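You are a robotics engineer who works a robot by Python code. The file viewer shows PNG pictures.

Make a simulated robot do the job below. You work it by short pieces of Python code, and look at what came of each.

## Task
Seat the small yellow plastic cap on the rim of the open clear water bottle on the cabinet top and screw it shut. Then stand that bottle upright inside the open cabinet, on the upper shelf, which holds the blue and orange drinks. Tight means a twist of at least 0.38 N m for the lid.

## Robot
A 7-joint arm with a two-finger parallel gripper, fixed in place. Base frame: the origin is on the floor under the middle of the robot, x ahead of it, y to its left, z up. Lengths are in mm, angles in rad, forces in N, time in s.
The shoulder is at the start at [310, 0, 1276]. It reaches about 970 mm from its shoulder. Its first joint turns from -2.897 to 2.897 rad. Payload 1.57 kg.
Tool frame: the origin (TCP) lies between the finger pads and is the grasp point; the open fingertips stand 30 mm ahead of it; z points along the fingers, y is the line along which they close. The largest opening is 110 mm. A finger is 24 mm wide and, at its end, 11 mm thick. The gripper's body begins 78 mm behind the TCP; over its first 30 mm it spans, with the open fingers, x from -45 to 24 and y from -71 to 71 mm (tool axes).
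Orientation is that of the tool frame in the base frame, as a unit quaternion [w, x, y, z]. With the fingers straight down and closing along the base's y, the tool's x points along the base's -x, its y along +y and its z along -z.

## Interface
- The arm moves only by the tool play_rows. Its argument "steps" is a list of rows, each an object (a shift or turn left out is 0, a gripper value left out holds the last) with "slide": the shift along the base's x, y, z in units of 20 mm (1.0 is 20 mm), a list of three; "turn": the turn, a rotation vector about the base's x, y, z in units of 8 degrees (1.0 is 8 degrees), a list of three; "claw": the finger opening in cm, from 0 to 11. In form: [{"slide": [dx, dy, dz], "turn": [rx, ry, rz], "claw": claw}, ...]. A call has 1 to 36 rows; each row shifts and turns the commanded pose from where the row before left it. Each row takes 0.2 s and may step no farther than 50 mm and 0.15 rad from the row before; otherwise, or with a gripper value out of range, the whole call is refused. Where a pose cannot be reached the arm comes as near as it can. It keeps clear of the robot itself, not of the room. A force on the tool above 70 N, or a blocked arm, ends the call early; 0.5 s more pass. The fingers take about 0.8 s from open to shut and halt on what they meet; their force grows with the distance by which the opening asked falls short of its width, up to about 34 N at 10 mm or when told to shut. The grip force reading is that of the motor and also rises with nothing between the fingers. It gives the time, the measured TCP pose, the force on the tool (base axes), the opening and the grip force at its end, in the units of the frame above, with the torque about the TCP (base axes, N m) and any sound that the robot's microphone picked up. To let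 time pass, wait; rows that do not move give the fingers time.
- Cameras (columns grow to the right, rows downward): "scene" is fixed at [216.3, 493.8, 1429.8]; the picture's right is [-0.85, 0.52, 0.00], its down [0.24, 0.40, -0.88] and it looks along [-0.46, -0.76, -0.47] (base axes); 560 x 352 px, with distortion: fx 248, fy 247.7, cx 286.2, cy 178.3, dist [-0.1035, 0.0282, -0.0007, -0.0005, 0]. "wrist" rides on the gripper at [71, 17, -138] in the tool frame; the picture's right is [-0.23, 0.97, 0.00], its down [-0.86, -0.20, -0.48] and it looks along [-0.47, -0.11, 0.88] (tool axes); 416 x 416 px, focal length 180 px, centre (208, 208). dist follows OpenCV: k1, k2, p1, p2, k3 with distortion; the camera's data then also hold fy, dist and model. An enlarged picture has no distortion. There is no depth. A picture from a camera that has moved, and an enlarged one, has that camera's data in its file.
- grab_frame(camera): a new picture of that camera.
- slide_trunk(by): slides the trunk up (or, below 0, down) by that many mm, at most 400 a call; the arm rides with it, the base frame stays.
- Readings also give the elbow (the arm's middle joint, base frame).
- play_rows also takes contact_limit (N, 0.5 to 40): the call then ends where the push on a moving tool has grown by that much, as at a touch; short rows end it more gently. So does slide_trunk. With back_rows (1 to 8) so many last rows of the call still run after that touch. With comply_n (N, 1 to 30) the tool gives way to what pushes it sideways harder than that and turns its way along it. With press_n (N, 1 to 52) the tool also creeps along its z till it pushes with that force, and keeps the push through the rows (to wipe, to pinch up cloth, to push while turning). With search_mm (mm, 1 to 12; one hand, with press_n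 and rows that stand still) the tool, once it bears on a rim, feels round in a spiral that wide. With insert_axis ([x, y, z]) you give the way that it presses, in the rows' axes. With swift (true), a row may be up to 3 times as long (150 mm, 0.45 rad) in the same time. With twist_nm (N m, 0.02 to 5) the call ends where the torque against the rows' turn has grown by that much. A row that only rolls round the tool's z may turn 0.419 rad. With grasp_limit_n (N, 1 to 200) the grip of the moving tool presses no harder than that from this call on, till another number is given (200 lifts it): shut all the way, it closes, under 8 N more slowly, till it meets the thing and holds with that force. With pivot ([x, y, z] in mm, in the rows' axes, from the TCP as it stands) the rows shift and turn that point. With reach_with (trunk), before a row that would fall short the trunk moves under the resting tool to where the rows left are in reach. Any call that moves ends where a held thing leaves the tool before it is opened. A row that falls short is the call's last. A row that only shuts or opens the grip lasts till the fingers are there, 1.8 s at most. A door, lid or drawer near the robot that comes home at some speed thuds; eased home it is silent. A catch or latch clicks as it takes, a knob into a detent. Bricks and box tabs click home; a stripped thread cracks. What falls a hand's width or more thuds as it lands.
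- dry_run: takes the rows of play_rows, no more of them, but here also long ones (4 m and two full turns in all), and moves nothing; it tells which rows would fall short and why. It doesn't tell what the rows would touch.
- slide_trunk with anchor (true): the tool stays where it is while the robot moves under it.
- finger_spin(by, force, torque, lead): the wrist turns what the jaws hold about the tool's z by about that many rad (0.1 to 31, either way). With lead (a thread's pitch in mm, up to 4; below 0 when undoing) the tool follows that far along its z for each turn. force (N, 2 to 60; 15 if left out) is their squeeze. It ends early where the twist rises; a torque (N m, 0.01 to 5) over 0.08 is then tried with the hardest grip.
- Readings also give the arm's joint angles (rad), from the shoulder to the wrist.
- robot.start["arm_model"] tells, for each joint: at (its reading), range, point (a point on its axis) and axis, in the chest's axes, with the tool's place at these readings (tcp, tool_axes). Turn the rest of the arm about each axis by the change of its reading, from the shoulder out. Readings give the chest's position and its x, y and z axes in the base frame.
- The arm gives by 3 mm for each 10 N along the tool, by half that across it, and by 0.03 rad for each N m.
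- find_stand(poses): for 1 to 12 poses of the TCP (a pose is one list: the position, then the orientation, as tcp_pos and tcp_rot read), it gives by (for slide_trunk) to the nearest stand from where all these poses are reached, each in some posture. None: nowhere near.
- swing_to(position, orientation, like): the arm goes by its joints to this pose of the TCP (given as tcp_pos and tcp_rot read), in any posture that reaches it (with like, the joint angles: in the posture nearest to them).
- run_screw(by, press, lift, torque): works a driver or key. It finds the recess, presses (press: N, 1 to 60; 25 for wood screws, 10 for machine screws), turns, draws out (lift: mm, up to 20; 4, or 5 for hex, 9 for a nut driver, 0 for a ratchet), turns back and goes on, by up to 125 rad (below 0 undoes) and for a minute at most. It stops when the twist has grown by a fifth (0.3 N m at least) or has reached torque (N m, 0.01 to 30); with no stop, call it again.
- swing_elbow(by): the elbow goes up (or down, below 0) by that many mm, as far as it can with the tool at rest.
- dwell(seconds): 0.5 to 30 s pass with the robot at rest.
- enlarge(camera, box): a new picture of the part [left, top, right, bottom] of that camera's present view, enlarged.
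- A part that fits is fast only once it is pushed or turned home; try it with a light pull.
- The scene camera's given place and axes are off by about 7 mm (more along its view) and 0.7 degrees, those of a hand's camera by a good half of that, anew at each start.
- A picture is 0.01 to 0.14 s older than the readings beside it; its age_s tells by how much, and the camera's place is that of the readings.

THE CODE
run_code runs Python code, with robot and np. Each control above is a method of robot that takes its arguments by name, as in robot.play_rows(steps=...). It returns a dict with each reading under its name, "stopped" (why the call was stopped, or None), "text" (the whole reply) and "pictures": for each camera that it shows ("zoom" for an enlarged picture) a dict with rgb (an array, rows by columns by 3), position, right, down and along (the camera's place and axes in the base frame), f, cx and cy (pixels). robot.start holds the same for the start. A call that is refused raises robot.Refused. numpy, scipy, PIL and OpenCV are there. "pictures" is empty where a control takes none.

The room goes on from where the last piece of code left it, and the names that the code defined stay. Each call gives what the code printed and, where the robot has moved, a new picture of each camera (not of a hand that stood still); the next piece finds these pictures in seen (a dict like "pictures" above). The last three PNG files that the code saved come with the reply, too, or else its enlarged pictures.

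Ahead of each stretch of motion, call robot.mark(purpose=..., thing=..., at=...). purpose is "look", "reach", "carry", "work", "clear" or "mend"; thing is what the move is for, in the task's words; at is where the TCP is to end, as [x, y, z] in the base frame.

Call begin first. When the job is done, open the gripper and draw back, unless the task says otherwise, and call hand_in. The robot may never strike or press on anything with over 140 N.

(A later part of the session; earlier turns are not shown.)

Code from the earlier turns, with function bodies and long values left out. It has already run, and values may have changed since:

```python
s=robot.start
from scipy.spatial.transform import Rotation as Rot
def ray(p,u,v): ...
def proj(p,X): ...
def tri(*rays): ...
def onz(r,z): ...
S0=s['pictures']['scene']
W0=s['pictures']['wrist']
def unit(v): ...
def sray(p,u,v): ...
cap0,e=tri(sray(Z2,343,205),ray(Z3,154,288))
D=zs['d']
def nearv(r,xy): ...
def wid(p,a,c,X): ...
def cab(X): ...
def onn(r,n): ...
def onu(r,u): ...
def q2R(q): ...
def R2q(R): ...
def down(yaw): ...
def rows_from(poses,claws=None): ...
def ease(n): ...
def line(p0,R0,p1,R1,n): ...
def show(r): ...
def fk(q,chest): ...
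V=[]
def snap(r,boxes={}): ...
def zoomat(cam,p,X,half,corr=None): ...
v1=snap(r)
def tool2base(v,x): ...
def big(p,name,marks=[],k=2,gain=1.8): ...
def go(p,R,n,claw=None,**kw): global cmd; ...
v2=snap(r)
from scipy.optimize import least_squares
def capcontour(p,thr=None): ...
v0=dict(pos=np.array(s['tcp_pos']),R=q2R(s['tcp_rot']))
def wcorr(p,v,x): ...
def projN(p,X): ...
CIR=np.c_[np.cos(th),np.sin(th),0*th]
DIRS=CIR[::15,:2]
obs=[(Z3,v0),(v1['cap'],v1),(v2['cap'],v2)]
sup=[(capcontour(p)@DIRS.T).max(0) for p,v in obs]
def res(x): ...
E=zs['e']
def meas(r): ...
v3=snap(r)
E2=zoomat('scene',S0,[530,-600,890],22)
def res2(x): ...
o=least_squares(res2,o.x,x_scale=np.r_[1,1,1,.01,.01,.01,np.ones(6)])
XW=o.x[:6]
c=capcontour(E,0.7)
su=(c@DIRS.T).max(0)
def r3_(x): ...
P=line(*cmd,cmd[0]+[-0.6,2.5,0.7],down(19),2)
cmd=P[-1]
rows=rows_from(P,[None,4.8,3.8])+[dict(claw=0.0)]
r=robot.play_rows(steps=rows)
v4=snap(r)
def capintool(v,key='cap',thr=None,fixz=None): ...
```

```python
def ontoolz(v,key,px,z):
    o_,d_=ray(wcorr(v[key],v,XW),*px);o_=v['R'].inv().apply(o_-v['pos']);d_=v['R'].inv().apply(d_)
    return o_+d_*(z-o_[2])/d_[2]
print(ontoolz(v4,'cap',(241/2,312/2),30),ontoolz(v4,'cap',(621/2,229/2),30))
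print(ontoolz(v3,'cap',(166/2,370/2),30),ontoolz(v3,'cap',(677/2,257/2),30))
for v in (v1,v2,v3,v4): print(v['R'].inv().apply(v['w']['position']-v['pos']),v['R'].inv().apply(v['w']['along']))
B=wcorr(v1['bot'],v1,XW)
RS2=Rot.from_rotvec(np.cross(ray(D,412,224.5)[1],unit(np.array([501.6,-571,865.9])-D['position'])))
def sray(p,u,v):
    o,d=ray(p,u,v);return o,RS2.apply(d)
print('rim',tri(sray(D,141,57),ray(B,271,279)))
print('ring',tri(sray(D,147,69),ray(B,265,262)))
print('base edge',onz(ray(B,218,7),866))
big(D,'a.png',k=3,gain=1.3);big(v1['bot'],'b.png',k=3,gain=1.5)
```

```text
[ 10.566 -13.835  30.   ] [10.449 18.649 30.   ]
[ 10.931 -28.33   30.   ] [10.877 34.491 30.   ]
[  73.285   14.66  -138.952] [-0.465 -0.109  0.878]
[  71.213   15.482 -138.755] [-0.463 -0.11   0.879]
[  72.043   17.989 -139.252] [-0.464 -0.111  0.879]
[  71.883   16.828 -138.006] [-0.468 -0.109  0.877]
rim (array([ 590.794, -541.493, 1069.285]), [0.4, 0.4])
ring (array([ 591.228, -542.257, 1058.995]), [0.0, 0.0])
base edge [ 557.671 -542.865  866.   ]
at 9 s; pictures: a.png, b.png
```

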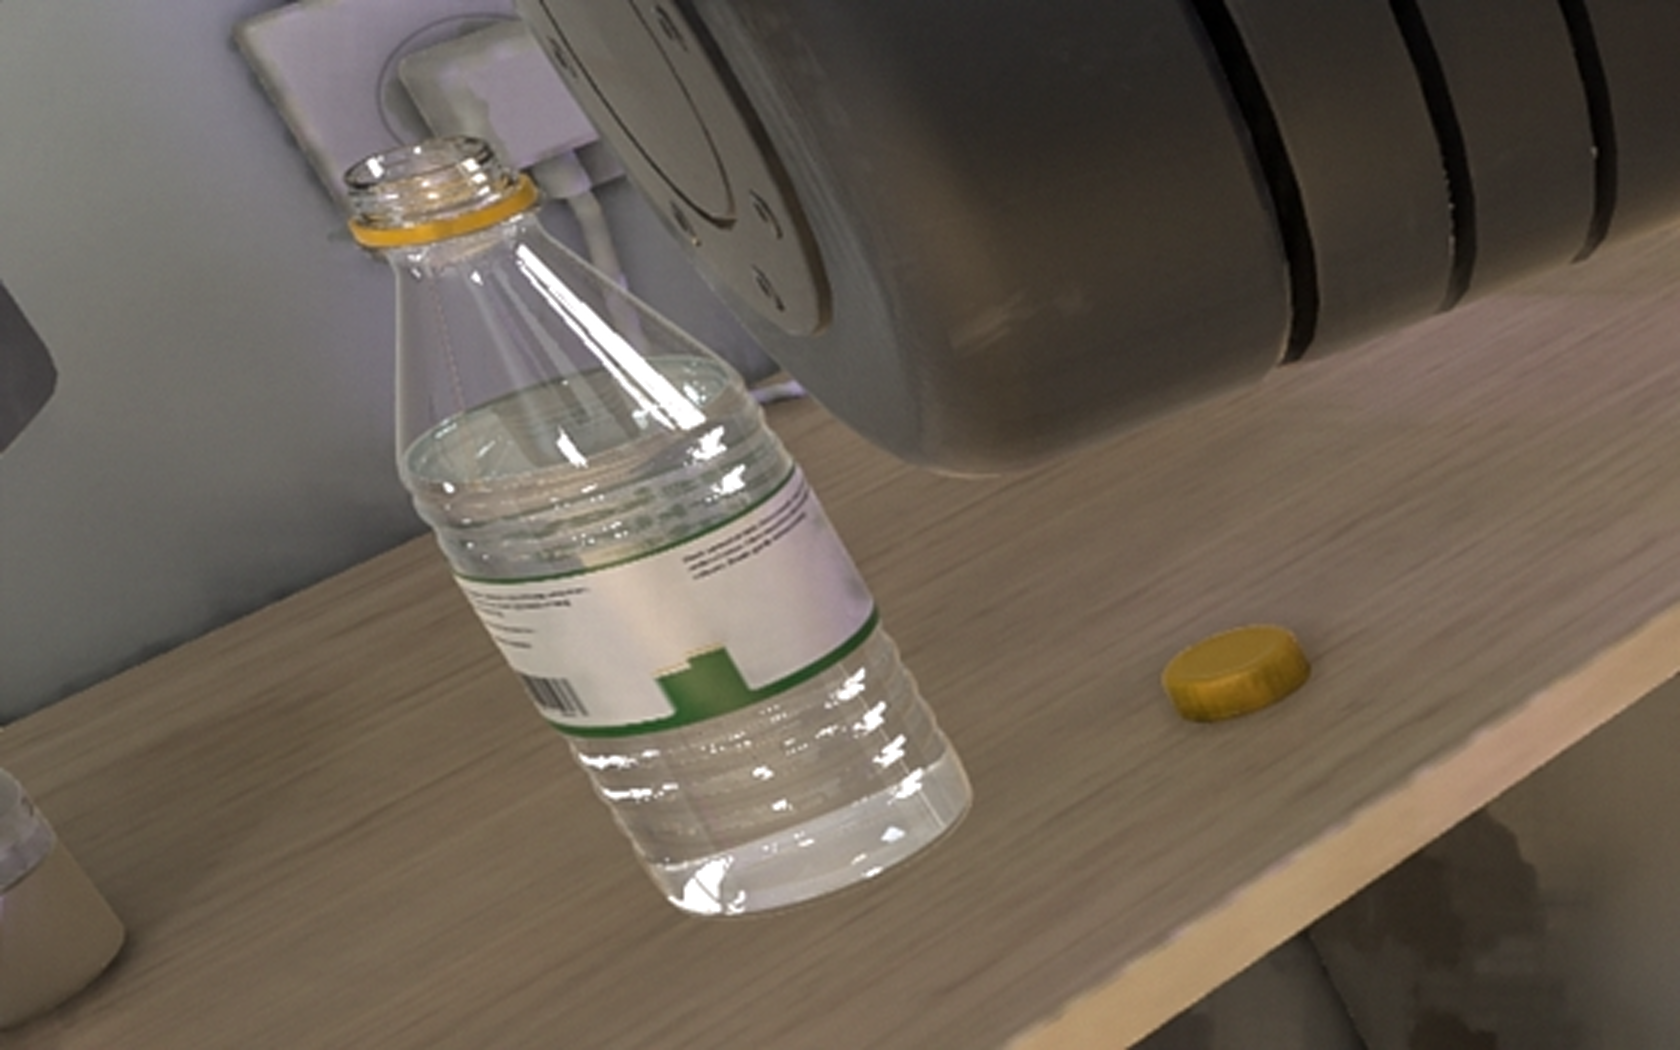

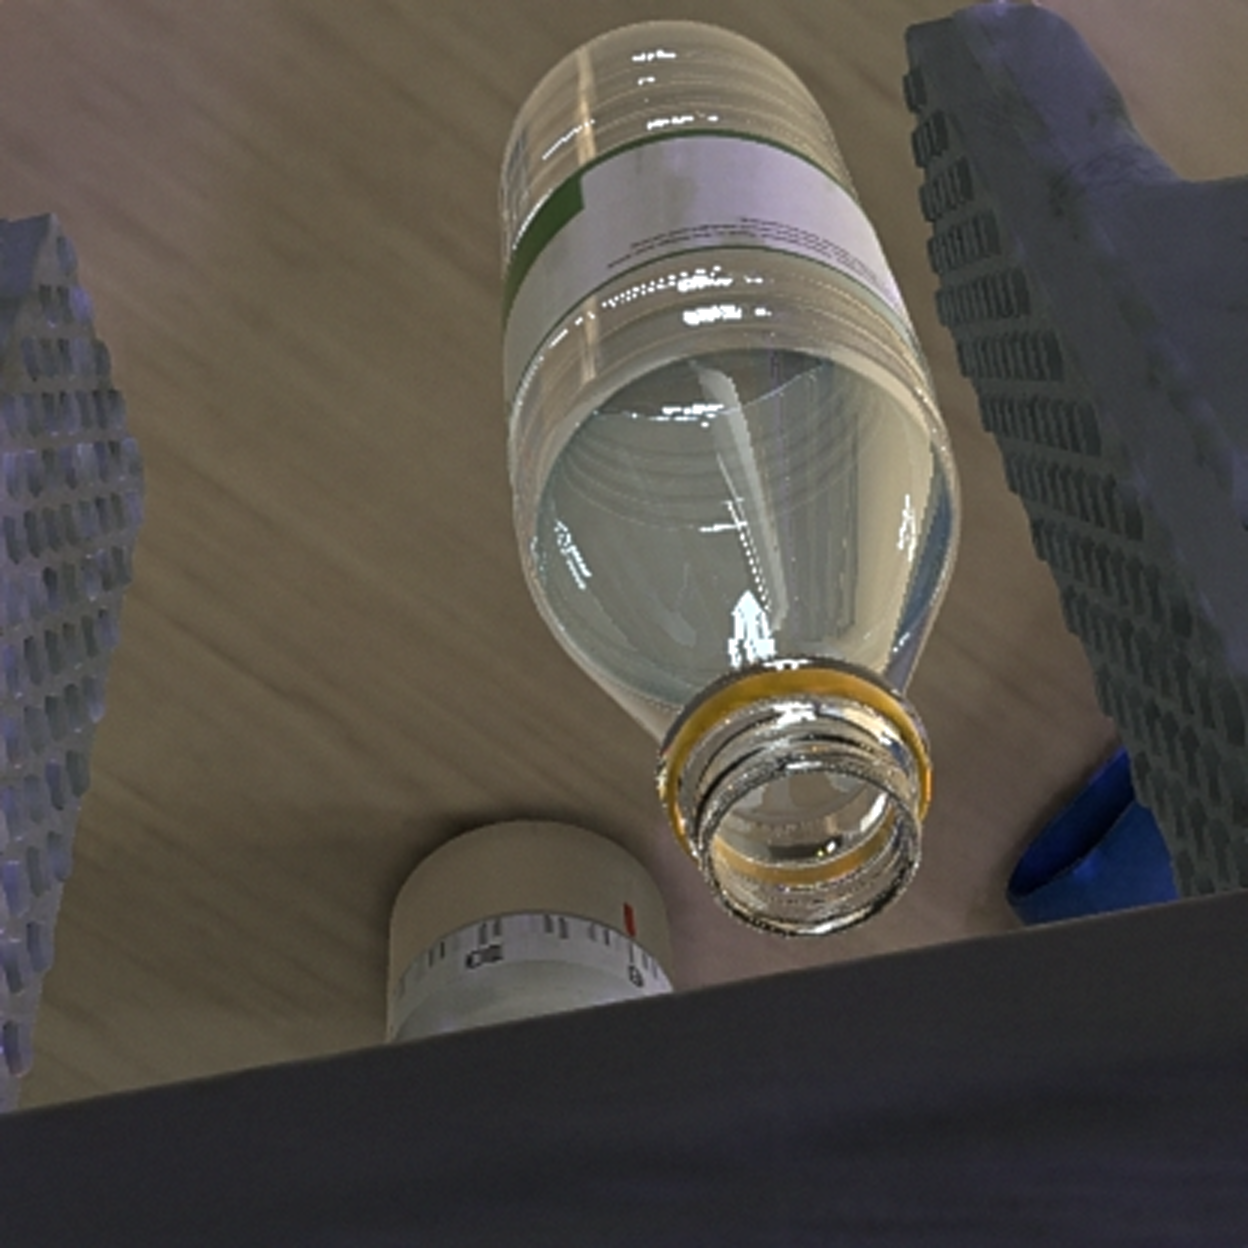

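```python
v0['w']=W0
cmds=[[185.3,-548.4,1229.7],[485,-572,1165],[499.5,-574,945],[503.5,-572.8,890],[502.9,-570.3,890.7]]
J=[s['joint angles'],[0.632, 1.759, 1.447, 1.344, 1.412, 1.73, 1.009],[0.611, 1.456, 1.655, 1.361, 1.665, 1.461, 0.826],[0.623, 1.384, 1.707, 1.306, 1.717, 1.386, 0.857],[0.618, 1.384, 1.709, 1.314, 1.717, 1.388, 0.852]]
CT=np.array([71,17,-138.])
for v,c,j in zip((v0,v1,v2,v3,v4),cmds,J):
    f_=fk(j,np.array([310,0,1276.]))[0]
    print('read-cmd',v['pos']-c,'cam-cmd',v['w']['position']-v['R'].apply(CT)-c,'fk-cmd',f_-c)
for v in (v1,v2,v3,v4): print(v['w']['position'],v['cap']['position'])
print(seen['wrist']['position'])
```

```text
read-cmd [0. 0. 0.] cam-cmd [-0.5   -1.024 -0.934] fk-cmd [-0.692  1.877  2.329]
read-cmd [1.6 1.9 2. ] cam-cmd [-0.355 -0.72   2.956] fk-cmd [-0.9    3.048  5.523]
read-cmd [-1.8  1.5  3. ] cam-cmd [-1.506 -0.004  3.755] fk-cmd [-1.606  2.616  3.17 ]
read-cmd [-1.3 -0.8  1.2] cam-cmd [-2.606 -0.204  2.455] fk-cmd [-2.424  1.581  2.93 ]
read-cmd [-1.1  0.5  1.8] cam-cmd [-1.879  0.05   1.81 ] fk-cmd [-1.612  1.567  1.871]
[ 412.3 -565.2 1306.1] [ 412.3 -565.2 1306.1]
[ 425.6 -581.  1086.9] [ 425.6 -581.  1086.9]
[ 428.5 -580.  1030.6] [ 428.5 -580.  1030.6]
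[ 428.9 -577.2 1030.8] [ 428.9 -577.2 1030.8]
[ 428.9 -577.2 1030.8]
at 9 s; pictures: none, as the robot has not moved
```

```python
def camR(p): return Rot.from_matrix(np.c_[p['right'],p['down'],p['along']])
RC=Rot.concatenate([v['R'].inv()*camR(v['w']) for v in (v0,v1,v2,v3,v4)]).mean()
def fixv(v):
    v['R']=camR(v['w'])*RC.inv();v['pos']=v['w']['position']-v['R'].apply(CT);return v
for v in (v0,v1,v2,v3,v4): fixv(v)
def snap(r=None):
    v=fixv(dict(w=robot.grab_frame(camera='wrist')['pictures']['wrist']));V.append(v)
    print('TCP by camera',v['pos'],'z axis',v['R'].apply([0,0,1]),'yaw',np.degrees(np.arctan2(*(-v['R'].apply([1,0,0]))[1::-1])));return v
su4=(capcontour(v4['cap'])@DIRS.T).max(0)
def res3(x):
    out=list(x[:3]/2.5)+list(x[3:6]/0.005)
    cx,cy,zt,rr,h,gap,fx,cxt=x[6:14]
    for (p,v),su in zip(obs+[(v4['cap'],v4)],sup+[su4]):
        c=np.array([cx,cy,zt])
        if v is v4: c=np.r_[tool2base(v4,[cxt,0,28])[:2],zt]
        X=np.r_[CIR*rr+c,CIR*rr+c+[0,0,h]]
        q=wcorr(p,v,x);mm=np.linalg.norm(X[0]-q['position'])/p['f']
        e=((projN(q,X)@DIRS.T).max(0)-su)*mm
        sh=np.linalg.lstsq(DIRS,e,rcond=None)[0]
        out+=list(sh/(mm*1.5))+list((e-DIRS@sh)/(mm*1.5))
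    for v,key,w,sg,px in ((v1,'f-1',59.8,-1,(437,207)),(v1,'f1',59.8,1,(362,214)),(v3,'cap',59.8,-1,(166,370)),(v3,'cap',59.8,1,(677,257)),(v4,'cap',30.3,-1,(241,312)),(v4,'cap',30.3,1,(621,229))):
        out+=list((proj(wcorr(v[key],v,x),tool2base(v,[fx,sg*(w/2+gap),30]))-np.array(px)/2)/3)
    out+=[(fx-12)/0.7,(zt+h/2-866)/2.5]
    return np.array(out)
o=least_squares(res3,np.r_[o.x[:12],12,0],x_scale=np.r_[1,1,1,.01,.01,.01,np.ones(8)])
print(o.x,np.sqrt(np.diag(np.linalg.inv(o.jac.T@o.jac))),o.cost);XW=o.x[:6];ZT=o.x[8]
print(v4['pos'],capintool(v4,fixz=v4['pos'][2]-ZT))
B=wcorr(v1['bot'],v1,XW)
RS2=Rot.from_rotvec(np.cross(ray(D,412,224.5)[1],unit(o.x[6:9]+[0,0,5.5]-D['position'])))
print('rim',tri(sray(D,139.7,55.5),ray(B,269.5,281)))
print('ring',tri(sray(D,147,69),ray(B,265,262)))
```

```text
[   2.656   -4.925   -1.223   -0.008   -0.004   -0.     501.07  -573.72
  858.526   15.456   12.215    1.292   11.912    0.413] [0.985 0.431 1.716 0.002 0.002 0.004 0.936 0.411 1.853 0.151 0.816 0.341
 0.671 0.999] 17.15283909045441
[ 501.335 -570.072  892.683] [ 0.12  -0.132 34.156]
rim (array([ 590.852, -544.529, 1069.035]), [0.3, 0.3])
ring (array([ 590.988, -544.664, 1057.745]), [0.1, 0.1])
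at 9 s; pictures: none, as the robot has not moved
```

```python
def sm(t): t=np.clip(t,0,1);return 3*t*t-2*t**3
p0=cmd[0].copy();tgt=np.array([591,-544.5,1145.])
P=[cmd]
for z in (903,930,965,1000,1025): P.append((np.r_[p0[:2],z],down(19)))
n=25
for i in range(1,n+1):
    t=i/n
    z=1025+(tgt[2]-1025)*(1-(1-min(1,t/0.6))**2)
    xy=p0[:2]+(tgt[:2]-p0[:2])*sm((t-0.3)/0.7)
    P.append((np.r_[xy,z],down(19+208*t)))
rows=rows_from(P)
d=robot.dry_run(steps=rows);print(d['text'])
if 'every row' in d['text']:
    robot.mark(purpose='carry',thing='small yellow plastic cap',at=[591,-544.5,1099])
    r=robot.play_rows(steps=rows);show(r);cmd=P[-1]
    v5=snap();v5['cap']=zoomat('wrist',v5['w'],tool2base(v5,[0,0,55]),36)
    big(wcorr(v5['cap'],v5,XW),'a.png',list(CIR[::5]*12.5+[591,-544.5,1069]),k=3,gain=1.5)
```

```text
every row is in reach
clock: 15.1
tcp_pos: [590.0, -543.7, 1148.5]
tcp_rot: [-0.002, 0.917, 0.398, 0.0]
force: [-0.5, 0.9, 0.3]
moment: [0.01, -0.05, 0.0]
width: 30.3
grasp_force: 33.8
joint angles: [0.482, 1.82, 1.604, 1.29, 1.319, 1.611, -2.59]
elbow: [621.6, -204.9, 1371.3]
joints allow a turn about the tool's z of: [5.585, -0.349]
trunk travel left (down, up): [-451.0, 159.0]
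chest position: [310.8, -0.7, 1275.7]
chest axes: [[1.0, 0.0, -0.0006], [0.0, 1.0, 0.0007], [0.0006, -0.0007, 1.0]]
TCP by camera [ 588.945 -542.413 1147.3  ] z axis [-0.003  0.002 -1.   ] yaw -133.18840706208064
at 15 s; pictures: scene, wrist, a.png
```

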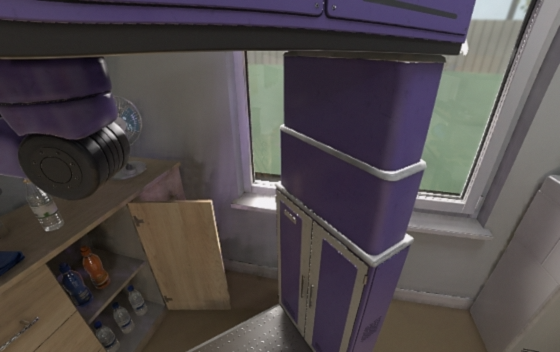

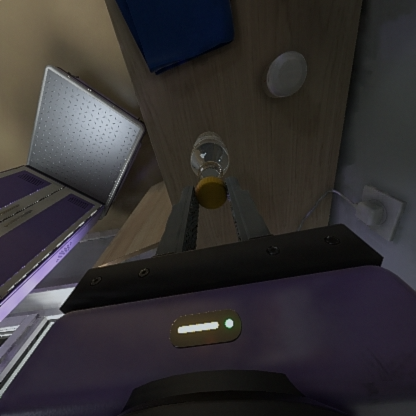

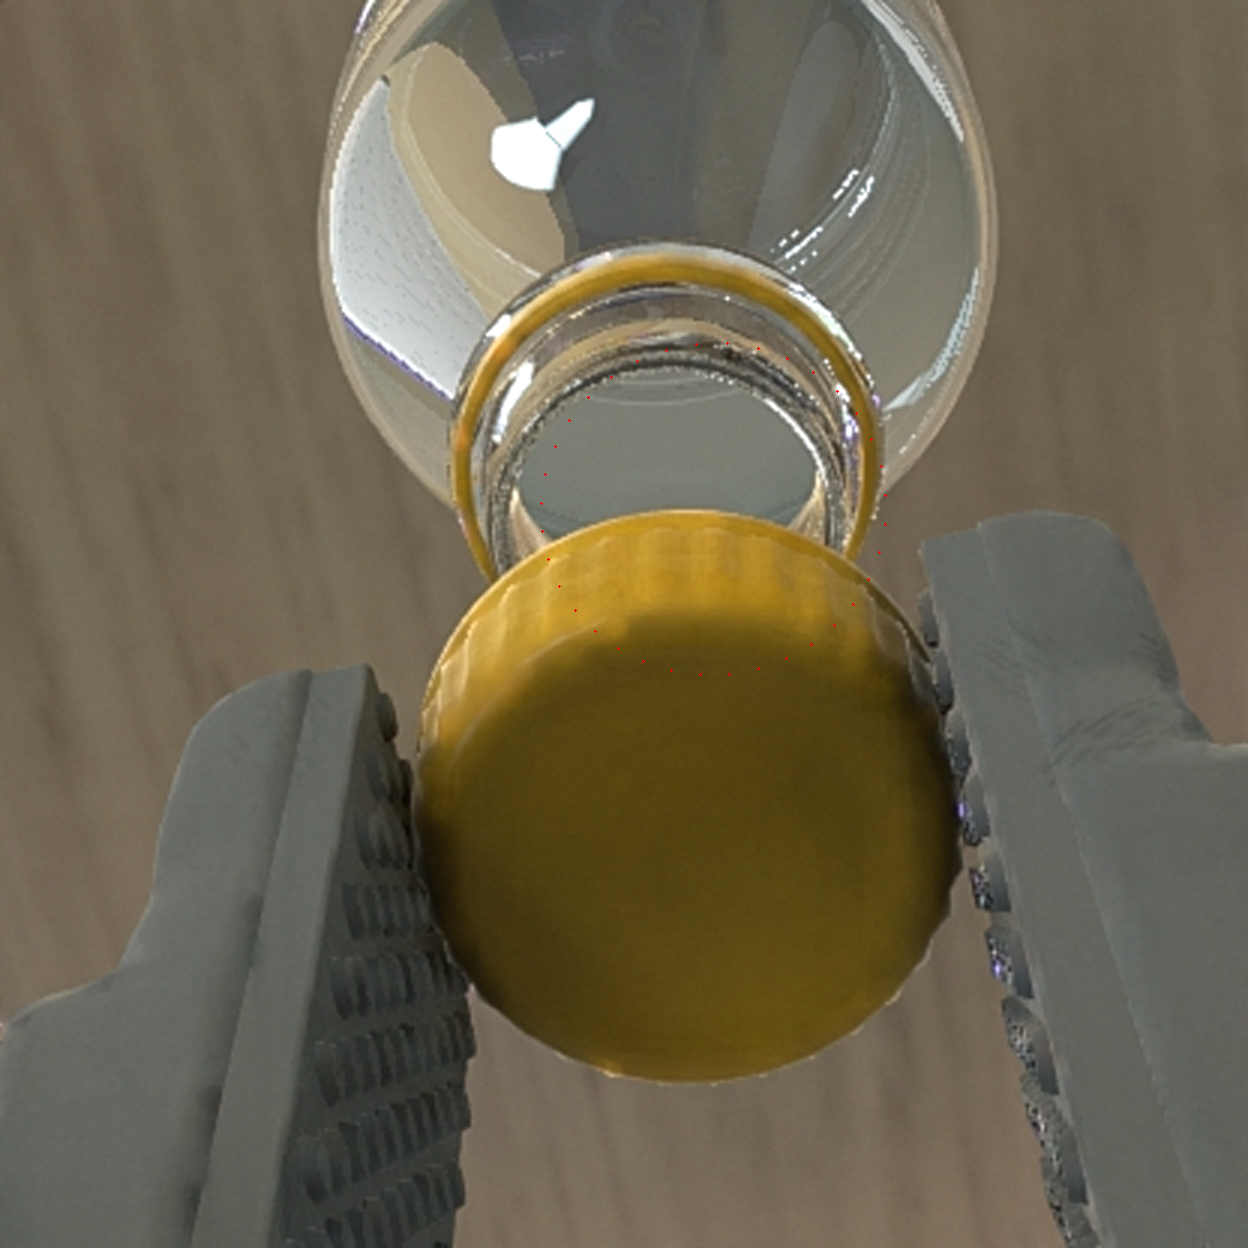

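```python
def px(a,k): return (np.array(a,float)+0.5)/k-0.5
ring5=px([(453,470),(456,430),(470,385),(495,342),(530,305),(580,272),(620,259),(665,253),(720,259),(770,281),(815,318),(850,362),(872,410),(879,460),(875,510),(858,555),(460,520),(480,566)],3)
def res4(x):
    out=list(res3(x[:14]));rim=x[14:17]
    out+=list((proj(wcorr(v5['cap'],v5,x),rim)-px((668,513),3))/1.5)
    out+=list((proj(wcorr(v1['bot'],v1,x),rim)-[269.5,281])/2)
    R_=Rot.from_rotvec(np.cross(ray(D,412,224.5)[1],unit(x[6:9]+[0,0,x[10]/2]-D['position'])))
    o_,d_=ray(D,139.7,55.5);out+=list(np.cross(rim-o_,R_.apply(d_))/2)
    return np.array(out)
o=least_squares(res4,np.r_[o.x[:14],591,-544,1069],x_scale=np.r_[1,1,1,.01,.01,.01,np.ones(11)])
print(o.x,np.sqrt(np.diag(np.linalg.inv(o.jac.T@o.jac))),o.cost);XW=o.x[:6];ZT=o.x[8];RIM=o.x[14:17]
ct=capintool(v4,fixz=v4['pos'][2]-ZT);print('cap in tool',ct,'cap base',tool2base(v5,ct),'rim',RIM)
def fitcirc(v,key,pts,z):
    q=wcorr(v[key],v,XW);X=np.array([onz(ray(q,*p),z) for p in pts])[:,:2]
    f=least_squares(lambda c:np.linalg.norm(X-c[:2],axis=1)-c[2],np.r_[X.mean(0),15]);return f.x,np.std(f.fun)
for dz in (-11,-12,-13): print(fitcirc(v5,'cap',ring5,RIM[2]+dz))
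```

```text
[   2.186   -5.23    -1.129   -0.009   -0.003   -0.005  501.481 -573.268
  858.258   15.469   12.217    1.277   11.521   -0.133  589.617 -542.275
 1070.506] [0.891 0.414 1.674 0.002 0.002 0.003 0.679 0.334 1.67  0.146 0.81  0.337
 0.582 0.734 0.404 0.403 1.505] 22.629789750404207
cap in tool [-0.422  0.061 34.424] cap base [ 588.609 -542.708 1112.875] rim [ 589.617 -542.275 1070.506]
(array([ 589.255, -542.156,   16.023]), np.float64(0.12609128931890315))
(array([ 588.997, -542.354,   16.094]), np.float64(0.1266471539819721))
(array([ 588.738, -542.552,   16.165]), np.float64(0.12720301864501726))
at 15 s; pictures: none, as the robot has not moved
```

```python
r=go(cmd[0]+[0.8,0.4,-38],down(235),5)
v6=snap();v6['cap']=zoomat('wrist',v6['w'],tool2base(v6,[0,0,45]),36)
big(wcorr(v6['cap'],v6,XW),'a.png',list(CIR[::5]*16.05+[589.2,-542.2,RIM[2]-11.2]),k=3,gain=1.5)
print(tool2base(v6,ct))
```

```text
clock: 16.5
tcp_pos: [590.1, -543.8, 1109.4]
tcp_rot: [0.0, 0.887, 0.462, 0.0]
force: [0.3, -0.6, -0.1]
moment: [0.03, 0.0, 0.0]
width: 30.3
grasp_force: 34.4
joint angles: [0.469, 1.77, 1.632, 1.328, 1.363, 1.559, -2.751]
elbow: [629.1, -207.9, 1347.7]
joints allow a turn about the tool's z of: [5.76, -0.175]
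trunk travel left (down, up): [-451.0, 159.0]
chest position: [310.6, -0.7, 1273.4]
chest axes: [[1.0, 0.0, -0.0006], [0.0, 1.0, 0.0008], [0.0006, -0.0008, 1.0]]
TCP by camera [ 589.399 -542.939 1109.166] z axis [-0.001 -0.001 -1.   ] yaw -124.97483176947847
[ 589.19  -543.346 1074.742]
at 17 s; pictures: scene, wrist, a.png
```

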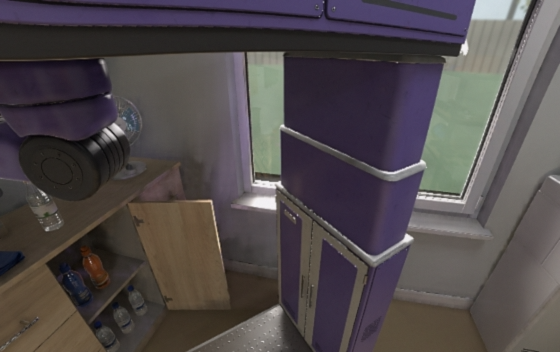

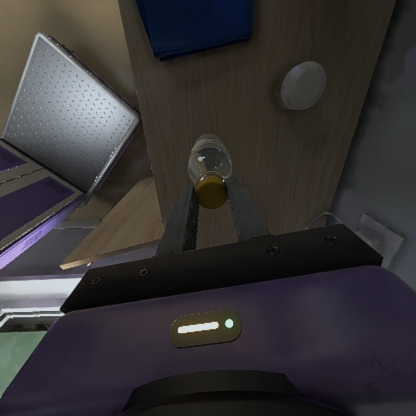

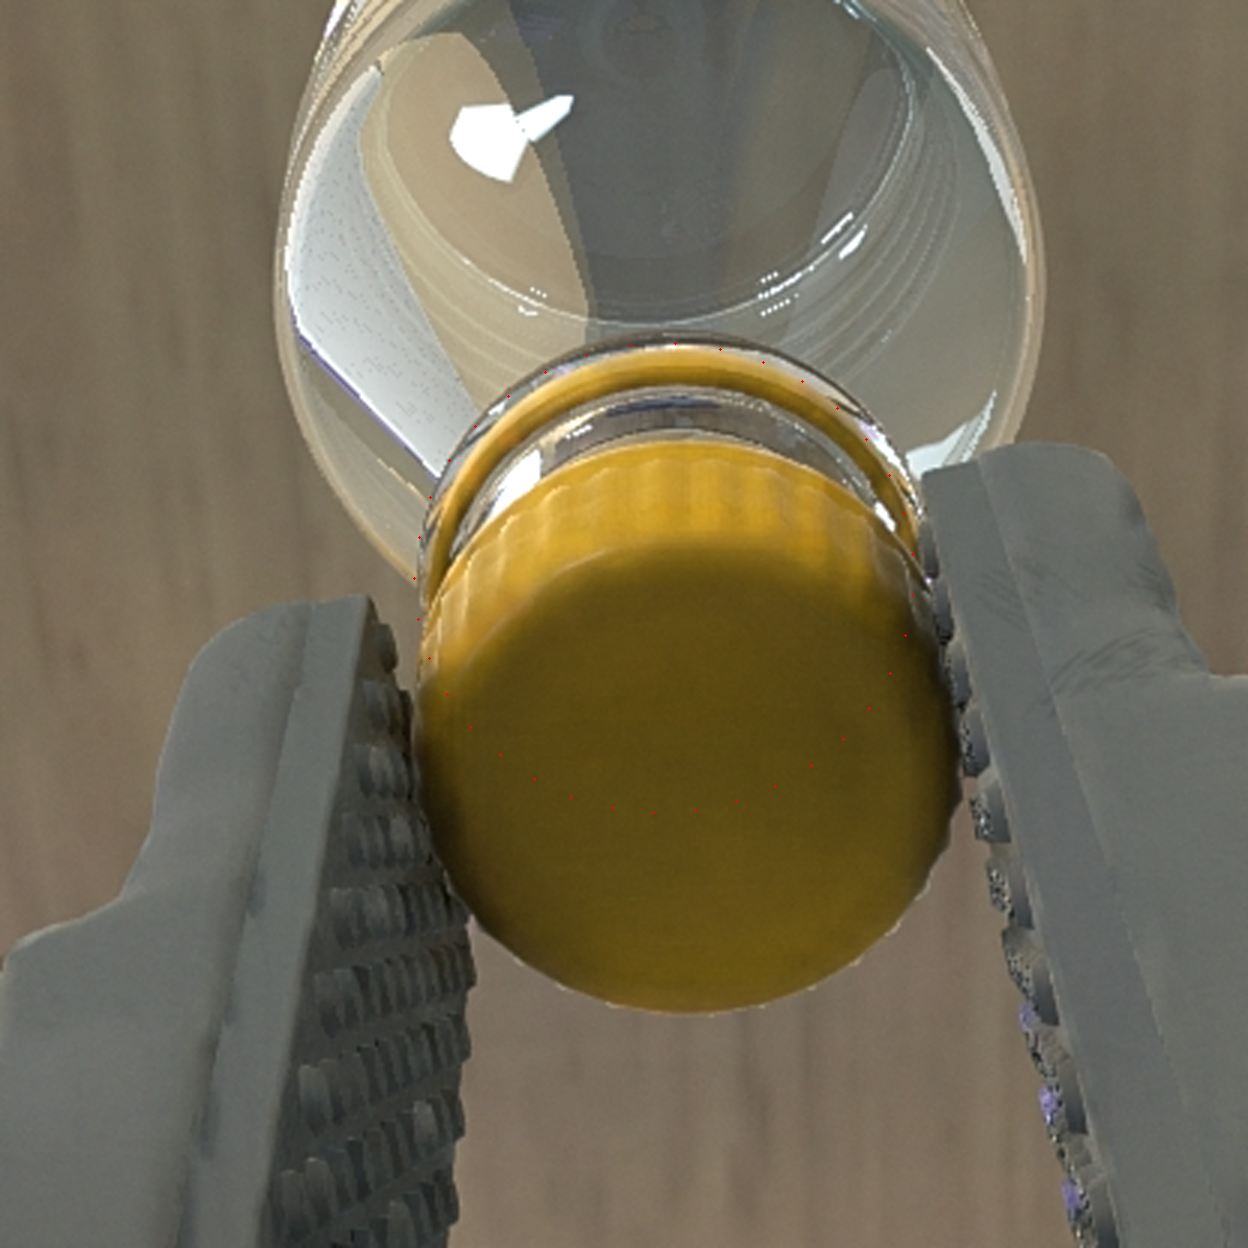

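```python
rows=[dict(slide=[0.1/20,0.7/20,-2/20])]+[dict(slide=[0,0,-1.5/20])]*11
r=robot.play_rows(steps=rows,contact_limit=4);show(r)
v7=snap();v7['cap']=zoomat('wrist',v7['w'],tool2base(v7,[0,0,55]),45)
big(wcorr(v7['cap'],v7,XW),'a.png',list(CIR[::5]*16.05+[589.35,-542.6,RIM[2]-11.2]),k=3,gain=1.5)
print(tool2base(v7,ct),capintool(v7,fixz=ct[2]))
E7=zoomat('scene',S0,[607,-542,950],30);big(E7,'b.png',gain=1.3)
```

```text
clock: 17.9
tcp_pos: [590.8, -542.1, 1105.1]
tcp_rot: [0.001, 0.887, 0.461, -0.001]
force: [-1.2, -0.5, 1.5]
moment: [0.01, -0.02, 0.02]
width: 30.3
grasp_force: 33.7
joint angles: [0.466, 1.766, 1.635, 1.33, 1.365, 1.553, -2.749]
elbow: [627.6, -205.2, 1347.8]
joints allow a turn about the tool's z of: [5.76, -0.175]
trunk travel left (down, up): [-450.0, 160.0]
chest position: [310.5, -0.6, 1273.3]
chest axes: [[1.0, 0.0, -0.0006], [0.0, 1.0, 0.0007], [0.0006, -0.0007, 1.0]]
stopped in row 5: the force on the tool changed by as much as was asked; the commanded pose now lies on the row's line, as far along as the tool got
TCP by camera [ 589.735 -542.027 1104.322] z axis [-0.001 -0.002 -1.   ] yaw -124.99838206548723
[ 589.515 -542.462 1069.899] [ 1.198  0.135 34.423]
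at 18 s; pictures: scene, wrist, a.png, b.png
```

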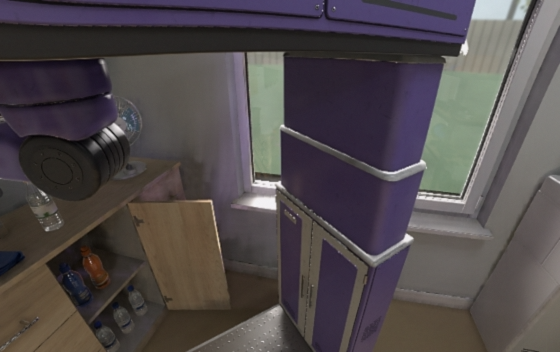

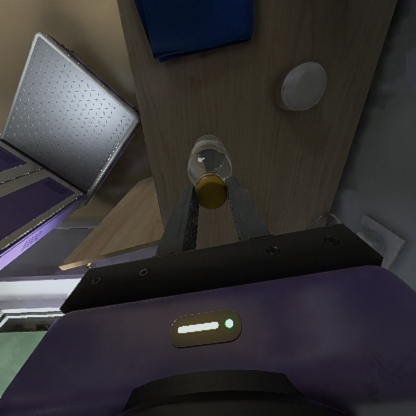

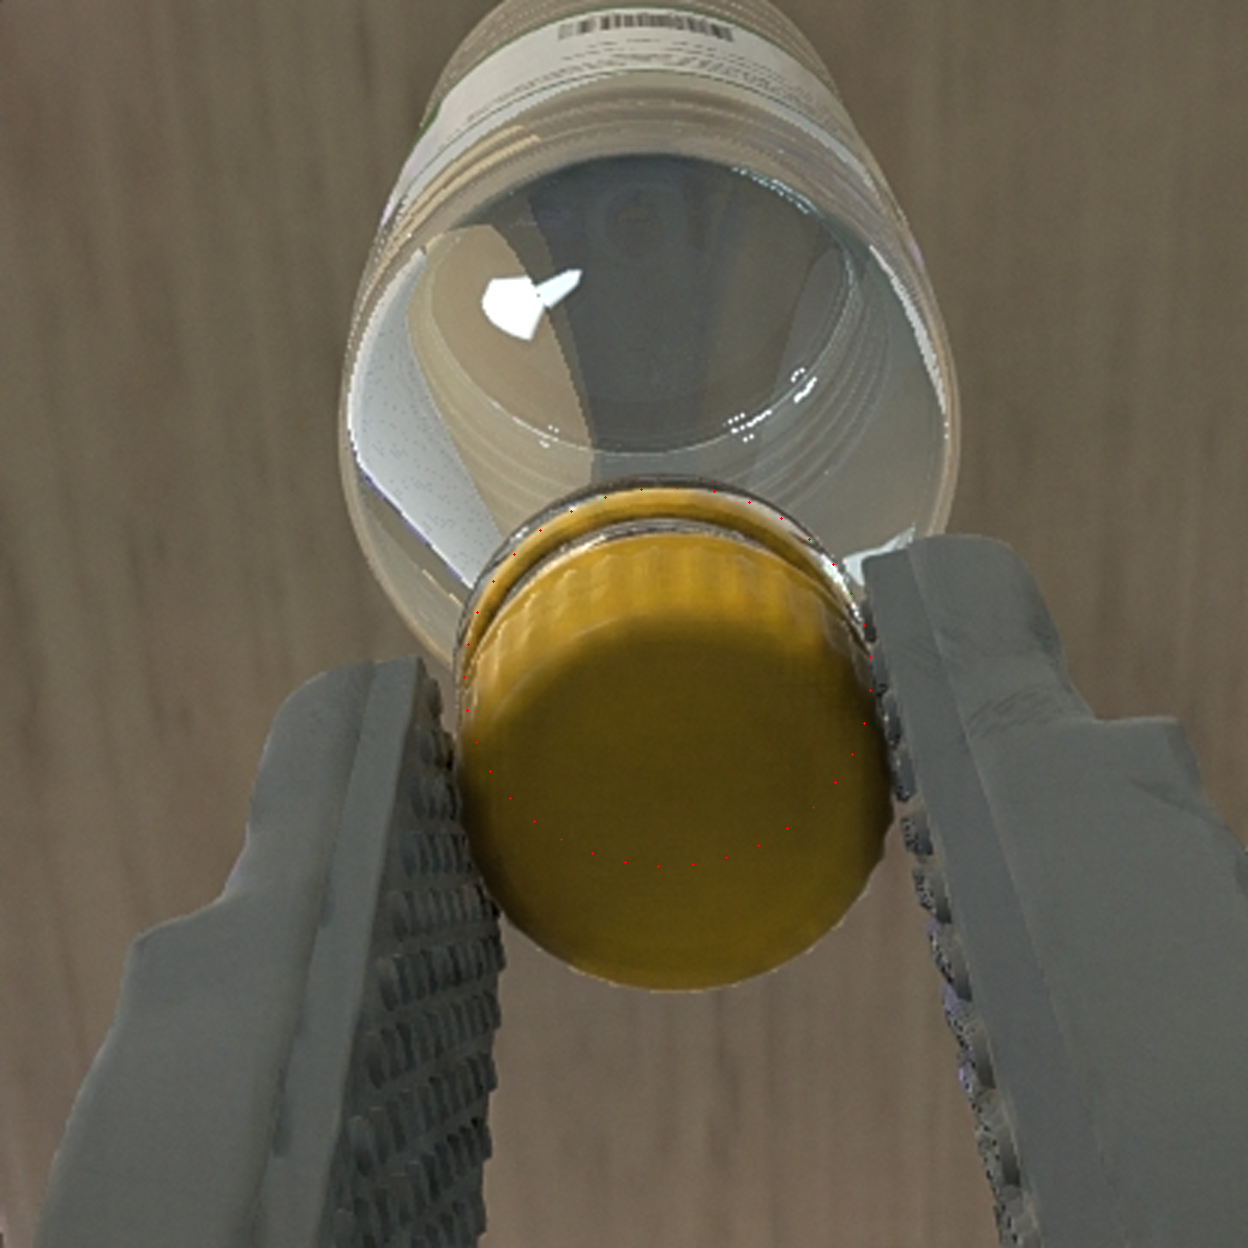

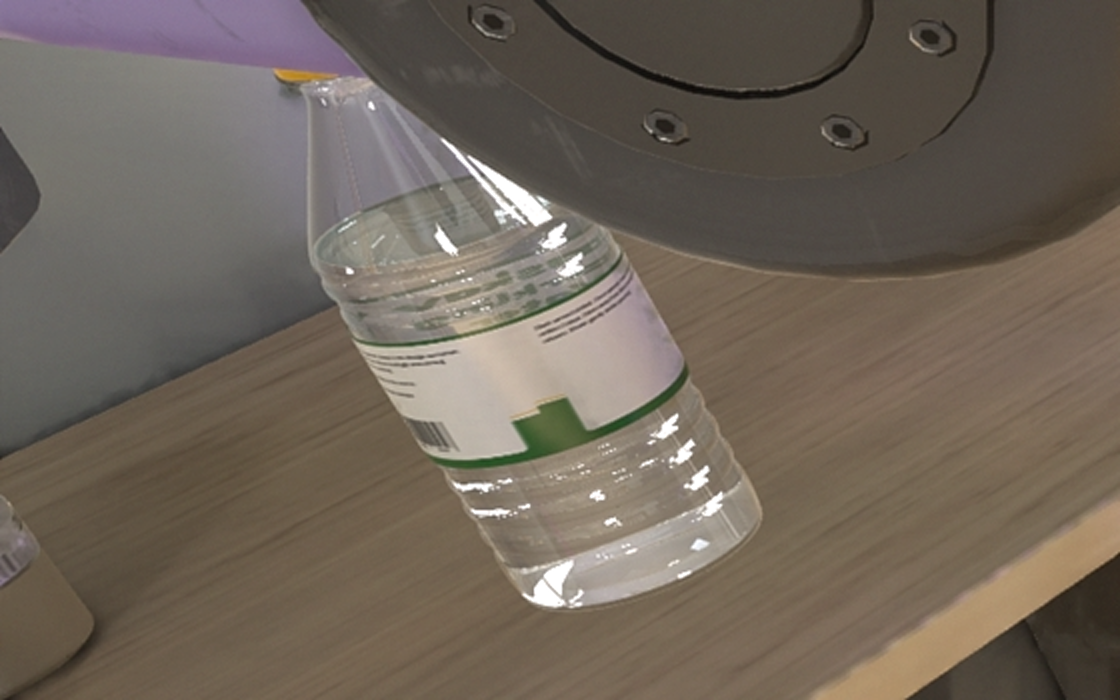

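```python
for z in (859,864,869,874):
    print(z,[onz(ray(wcorr(v['cap'],v,XW),*px(p,3)),z)[:2] for v,p in((v5,(646,25)),(v6,(641,30)),(v7,(636,222)))])
v7['b']=zoomat('wrist',v7['w'],[589.4,-542.5,900],35)
q=wcorr(v7['b'],v7,XW)
big(q,'a.png',list(CIR[::5]*32+[589.4,-542.5,864])+list(CIR[::5]*33+[589.4,-542.5,992]),k=3,gain=1.8)
E8=zoomat('scene',S0,[607,-542,1030],15);big(E8,'b.png',gain=1.3)
big(dict(rgb=D['rgb'][30:100,100:200]),'c.png',k=10,gain=1.2)
```

```text
859 [array([ 585.909, -545.374]), array([ 585.417, -547.205]), array([ 584.301, -547.275])]
864 [array([ 586.635, -544.812]), array([ 586.132, -546.465]), array([ 585.045, -546.512])]
869 [array([ 587.361, -544.249]), array([ 586.847, -545.725]), array([ 585.788, -545.749])]
874 [array([ 588.088, -543.687]), array([ 587.562, -544.986]), array([ 586.532, -544.986])]
at 18 s; pictures: a.png, b.png, c.png
```

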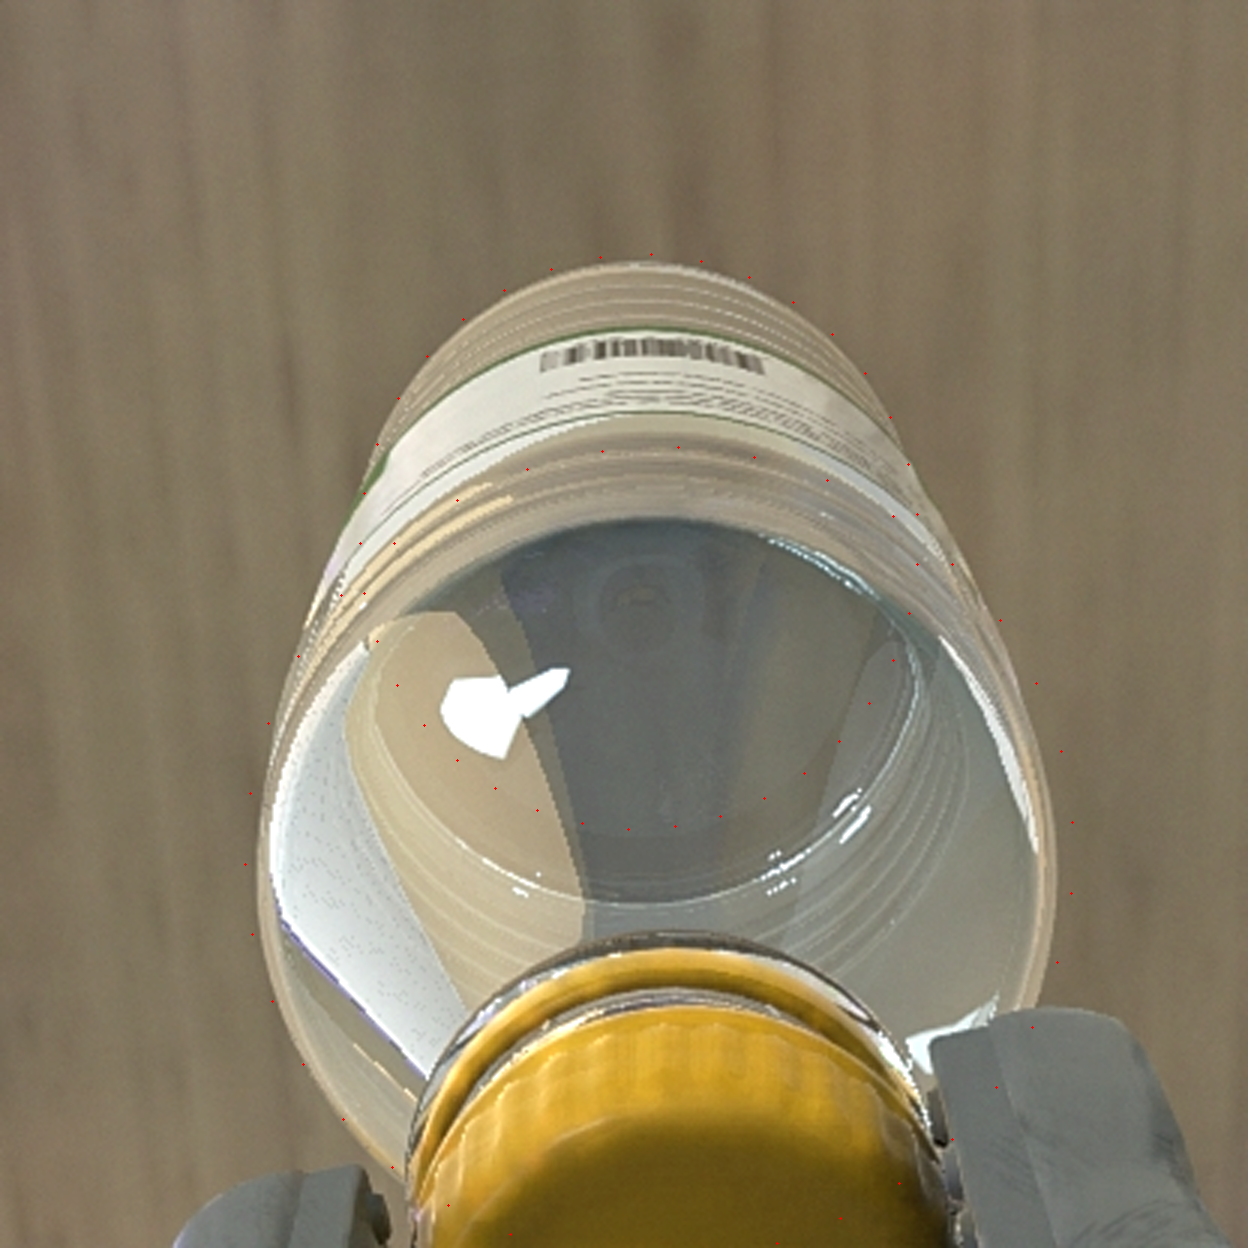

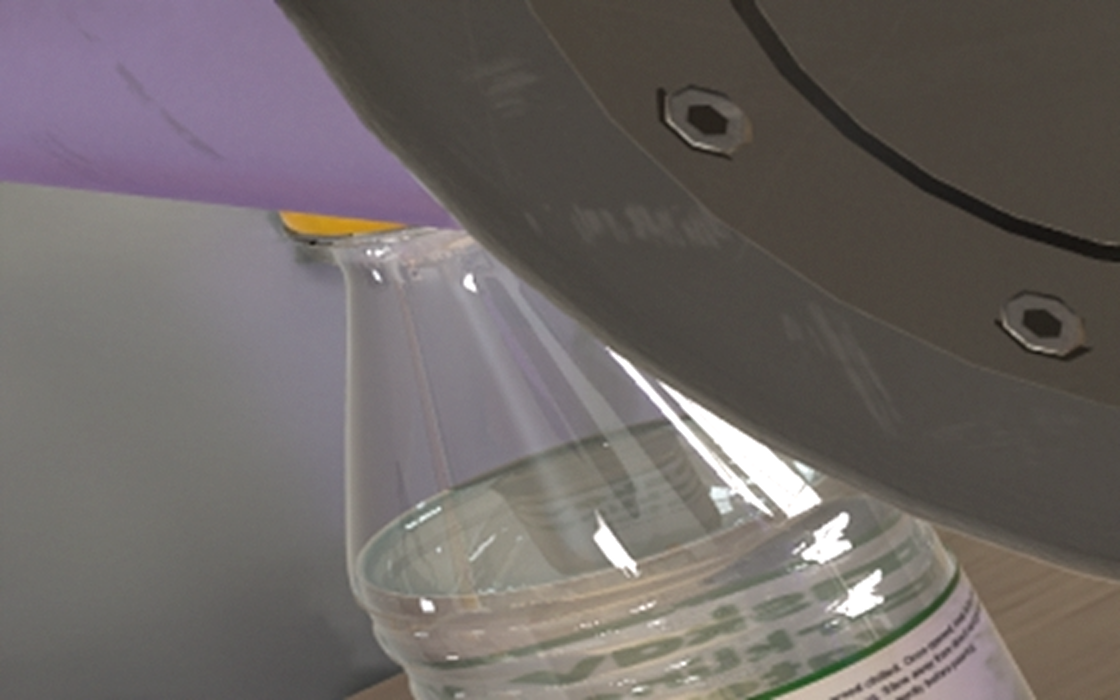

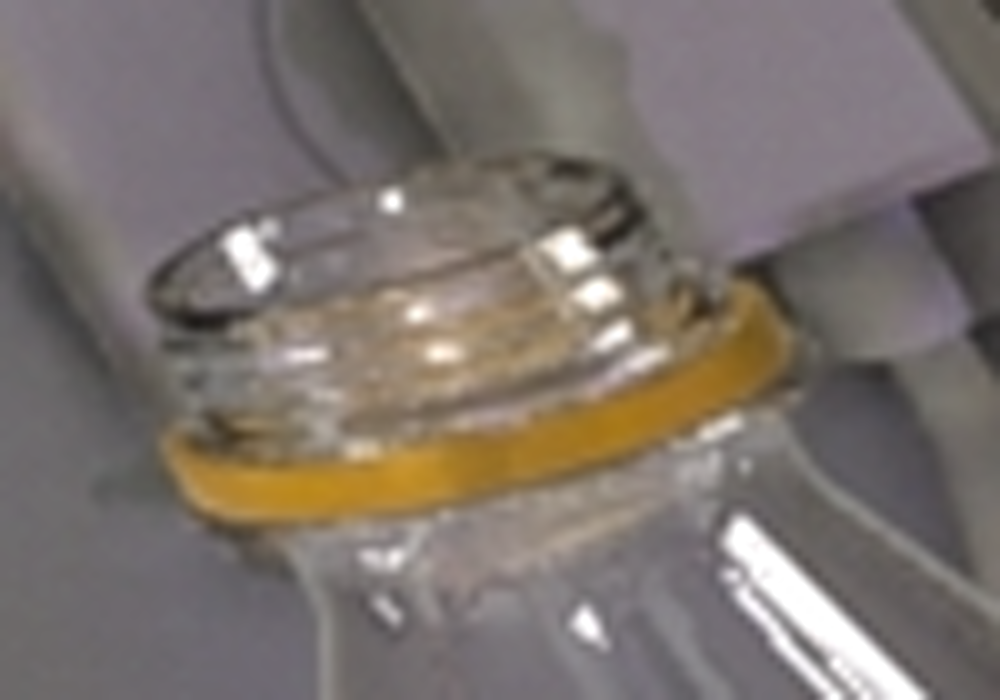

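```python
robot.mark(purpose='work',thing='small yellow plastic cap',at=[590,-542,1098])
r=robot.play_rows(steps=[{}]*5,press_n=8);show(r)
def look(name='a.png',half=45,k=3):
    v=snap();v['cap']=zoomat('wrist',v['w'],tool2base(v,[0,0,55]),half)
    big(wcorr(v['cap'],v,XW),name,list(CIR[::5]*16.05+[589.35,-542.6,RIM[2]-11.2]),k=k,gain=1.5)
    return v
v8=look()
```

```text
clock: 19.1
tcp_pos: [590.7, -542.3, 1104.9]
tcp_rot: [0.0, 0.887, 0.461, -0.001]
force: [0.1, 0.8, 7.7]
mean force: [0.4, 0.32, 6.48]
moment: [0.02, 0.08, 0.0]
width: 30.3
grasp_force: 33.3
joint angles: [0.468, 1.766, 1.635, 1.328, 1.365, 1.553, -2.747]
elbow: [628.5, -202.4, 1348.7]
joints allow a turn about the tool's z of: [5.76, -0.175]
trunk travel left (down, up): [-450.0, 160.0]
chest position: [310.4, -0.3, 1273.4]
chest axes: [[1.0, 0.0, -0.0005], [0.0, 1.0, 0.0005], [0.0005, -0.0005, 1.0]]
TCP by camera [ 589.659 -542.208 1104.221] z axis [-0.002 -0.002 -1.   ] yaw -124.98928955006474
at 19 s; pictures: scene, wrist, a.png
```

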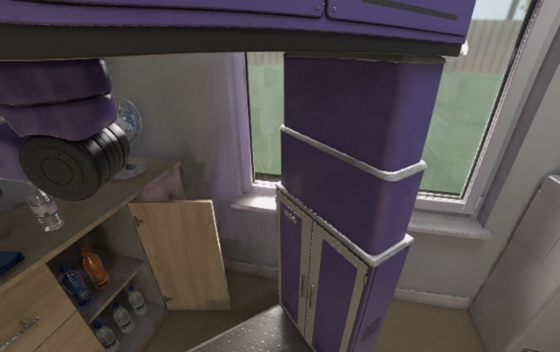

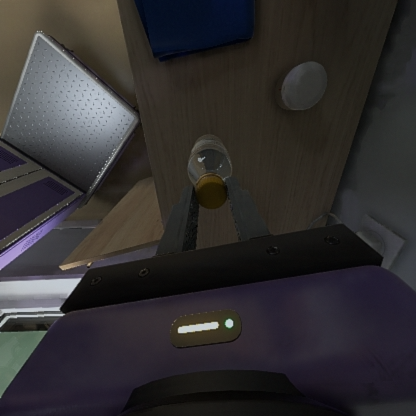

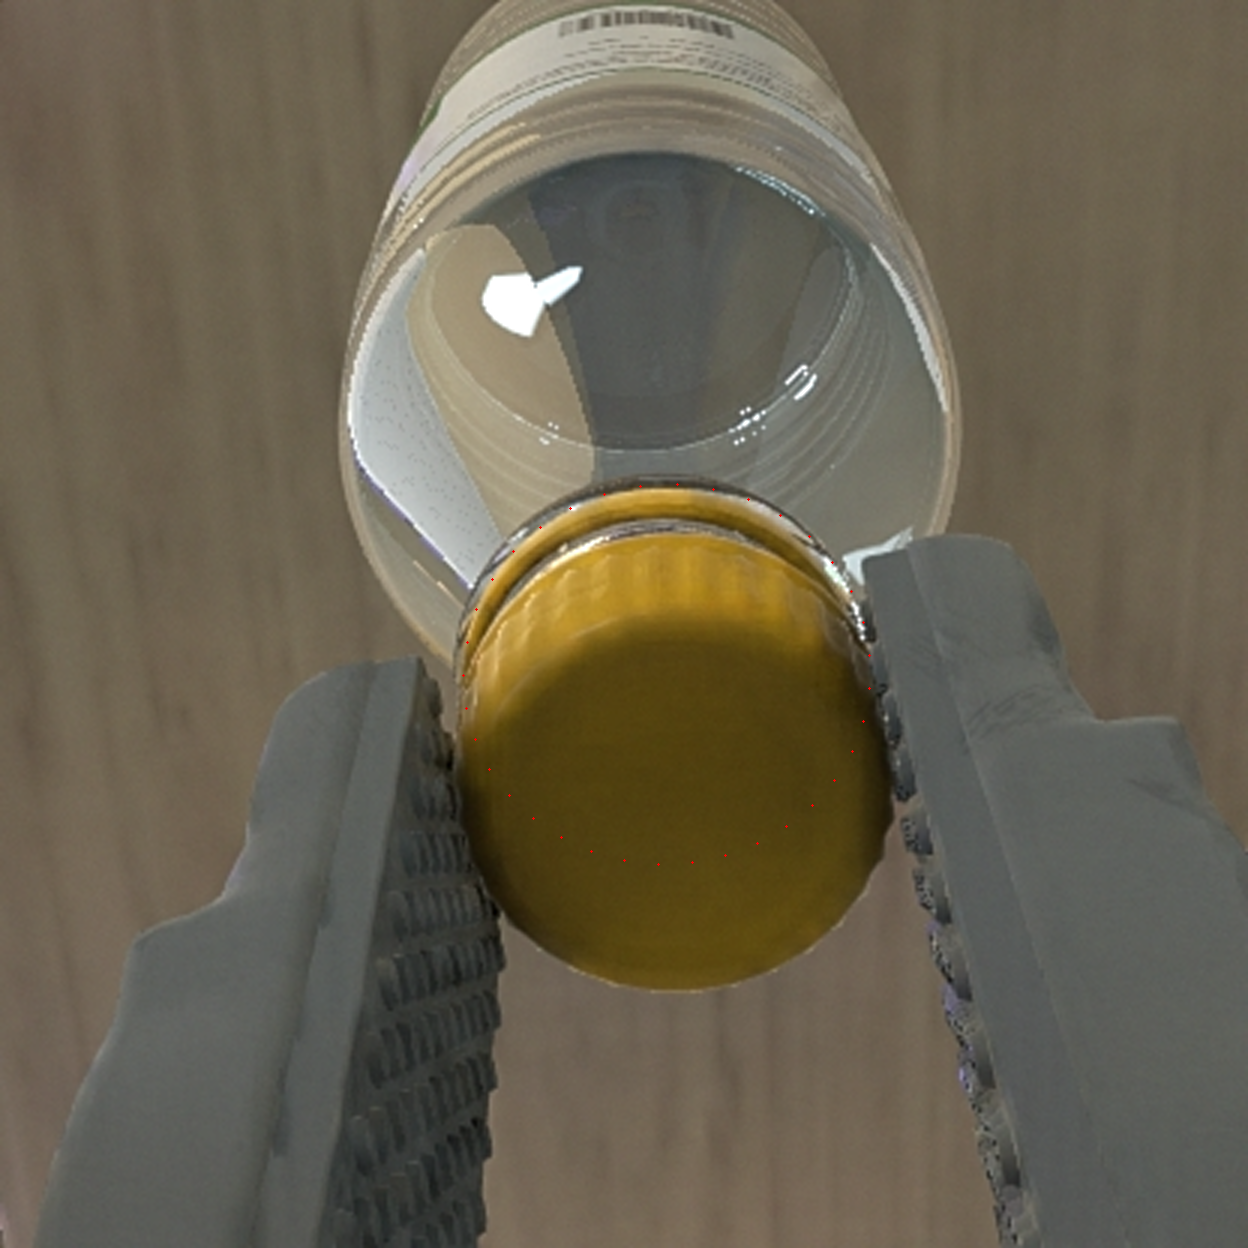

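```python
r=robot.play_rows(steps=[dict(turn=[0,0,-15/8])]*7,press_n=8,twist_nm=0.15);show(r)
v9=look()
E9=zoomat('scene',S0,[607,-542,950],30);big(E9,'b.png',gain=1.3)
```

```text
clock: 21.0
tcp_pos: [590.9, -542.8, 1098.7]
tcp_rot: [-0.001, 0.905, -0.425, 0.002]
force: [-1.9, 0.2, 8.5]
moment: [-0.06, -0.05, 0.03]
width: 30.3
grasp_force: 33.8
joint angles: [0.466, 1.71, 1.576, 1.339, 1.438, 1.599, -0.925]
elbow: [631.6, -205.5, 1327.7]
joints allow a turn about the tool's z of: [3.84, -2.094]
trunk travel left (down, up): [-450.0, 160.0]
chest position: [310.4, -0.3, 1273.5]
chest axes: [[1.0, 0.0, -0.0004], [0.0, 1.0, 0.0005], [0.0004, -0.0005, 1.0]]
TCP by camera [ 589.212 -543.653 1097.423] z axis [ 0.004 -0.001 -1.   ] yaw 129.54201131457452
at 21 s; pictures: scene, wrist, a.png, b.png
```

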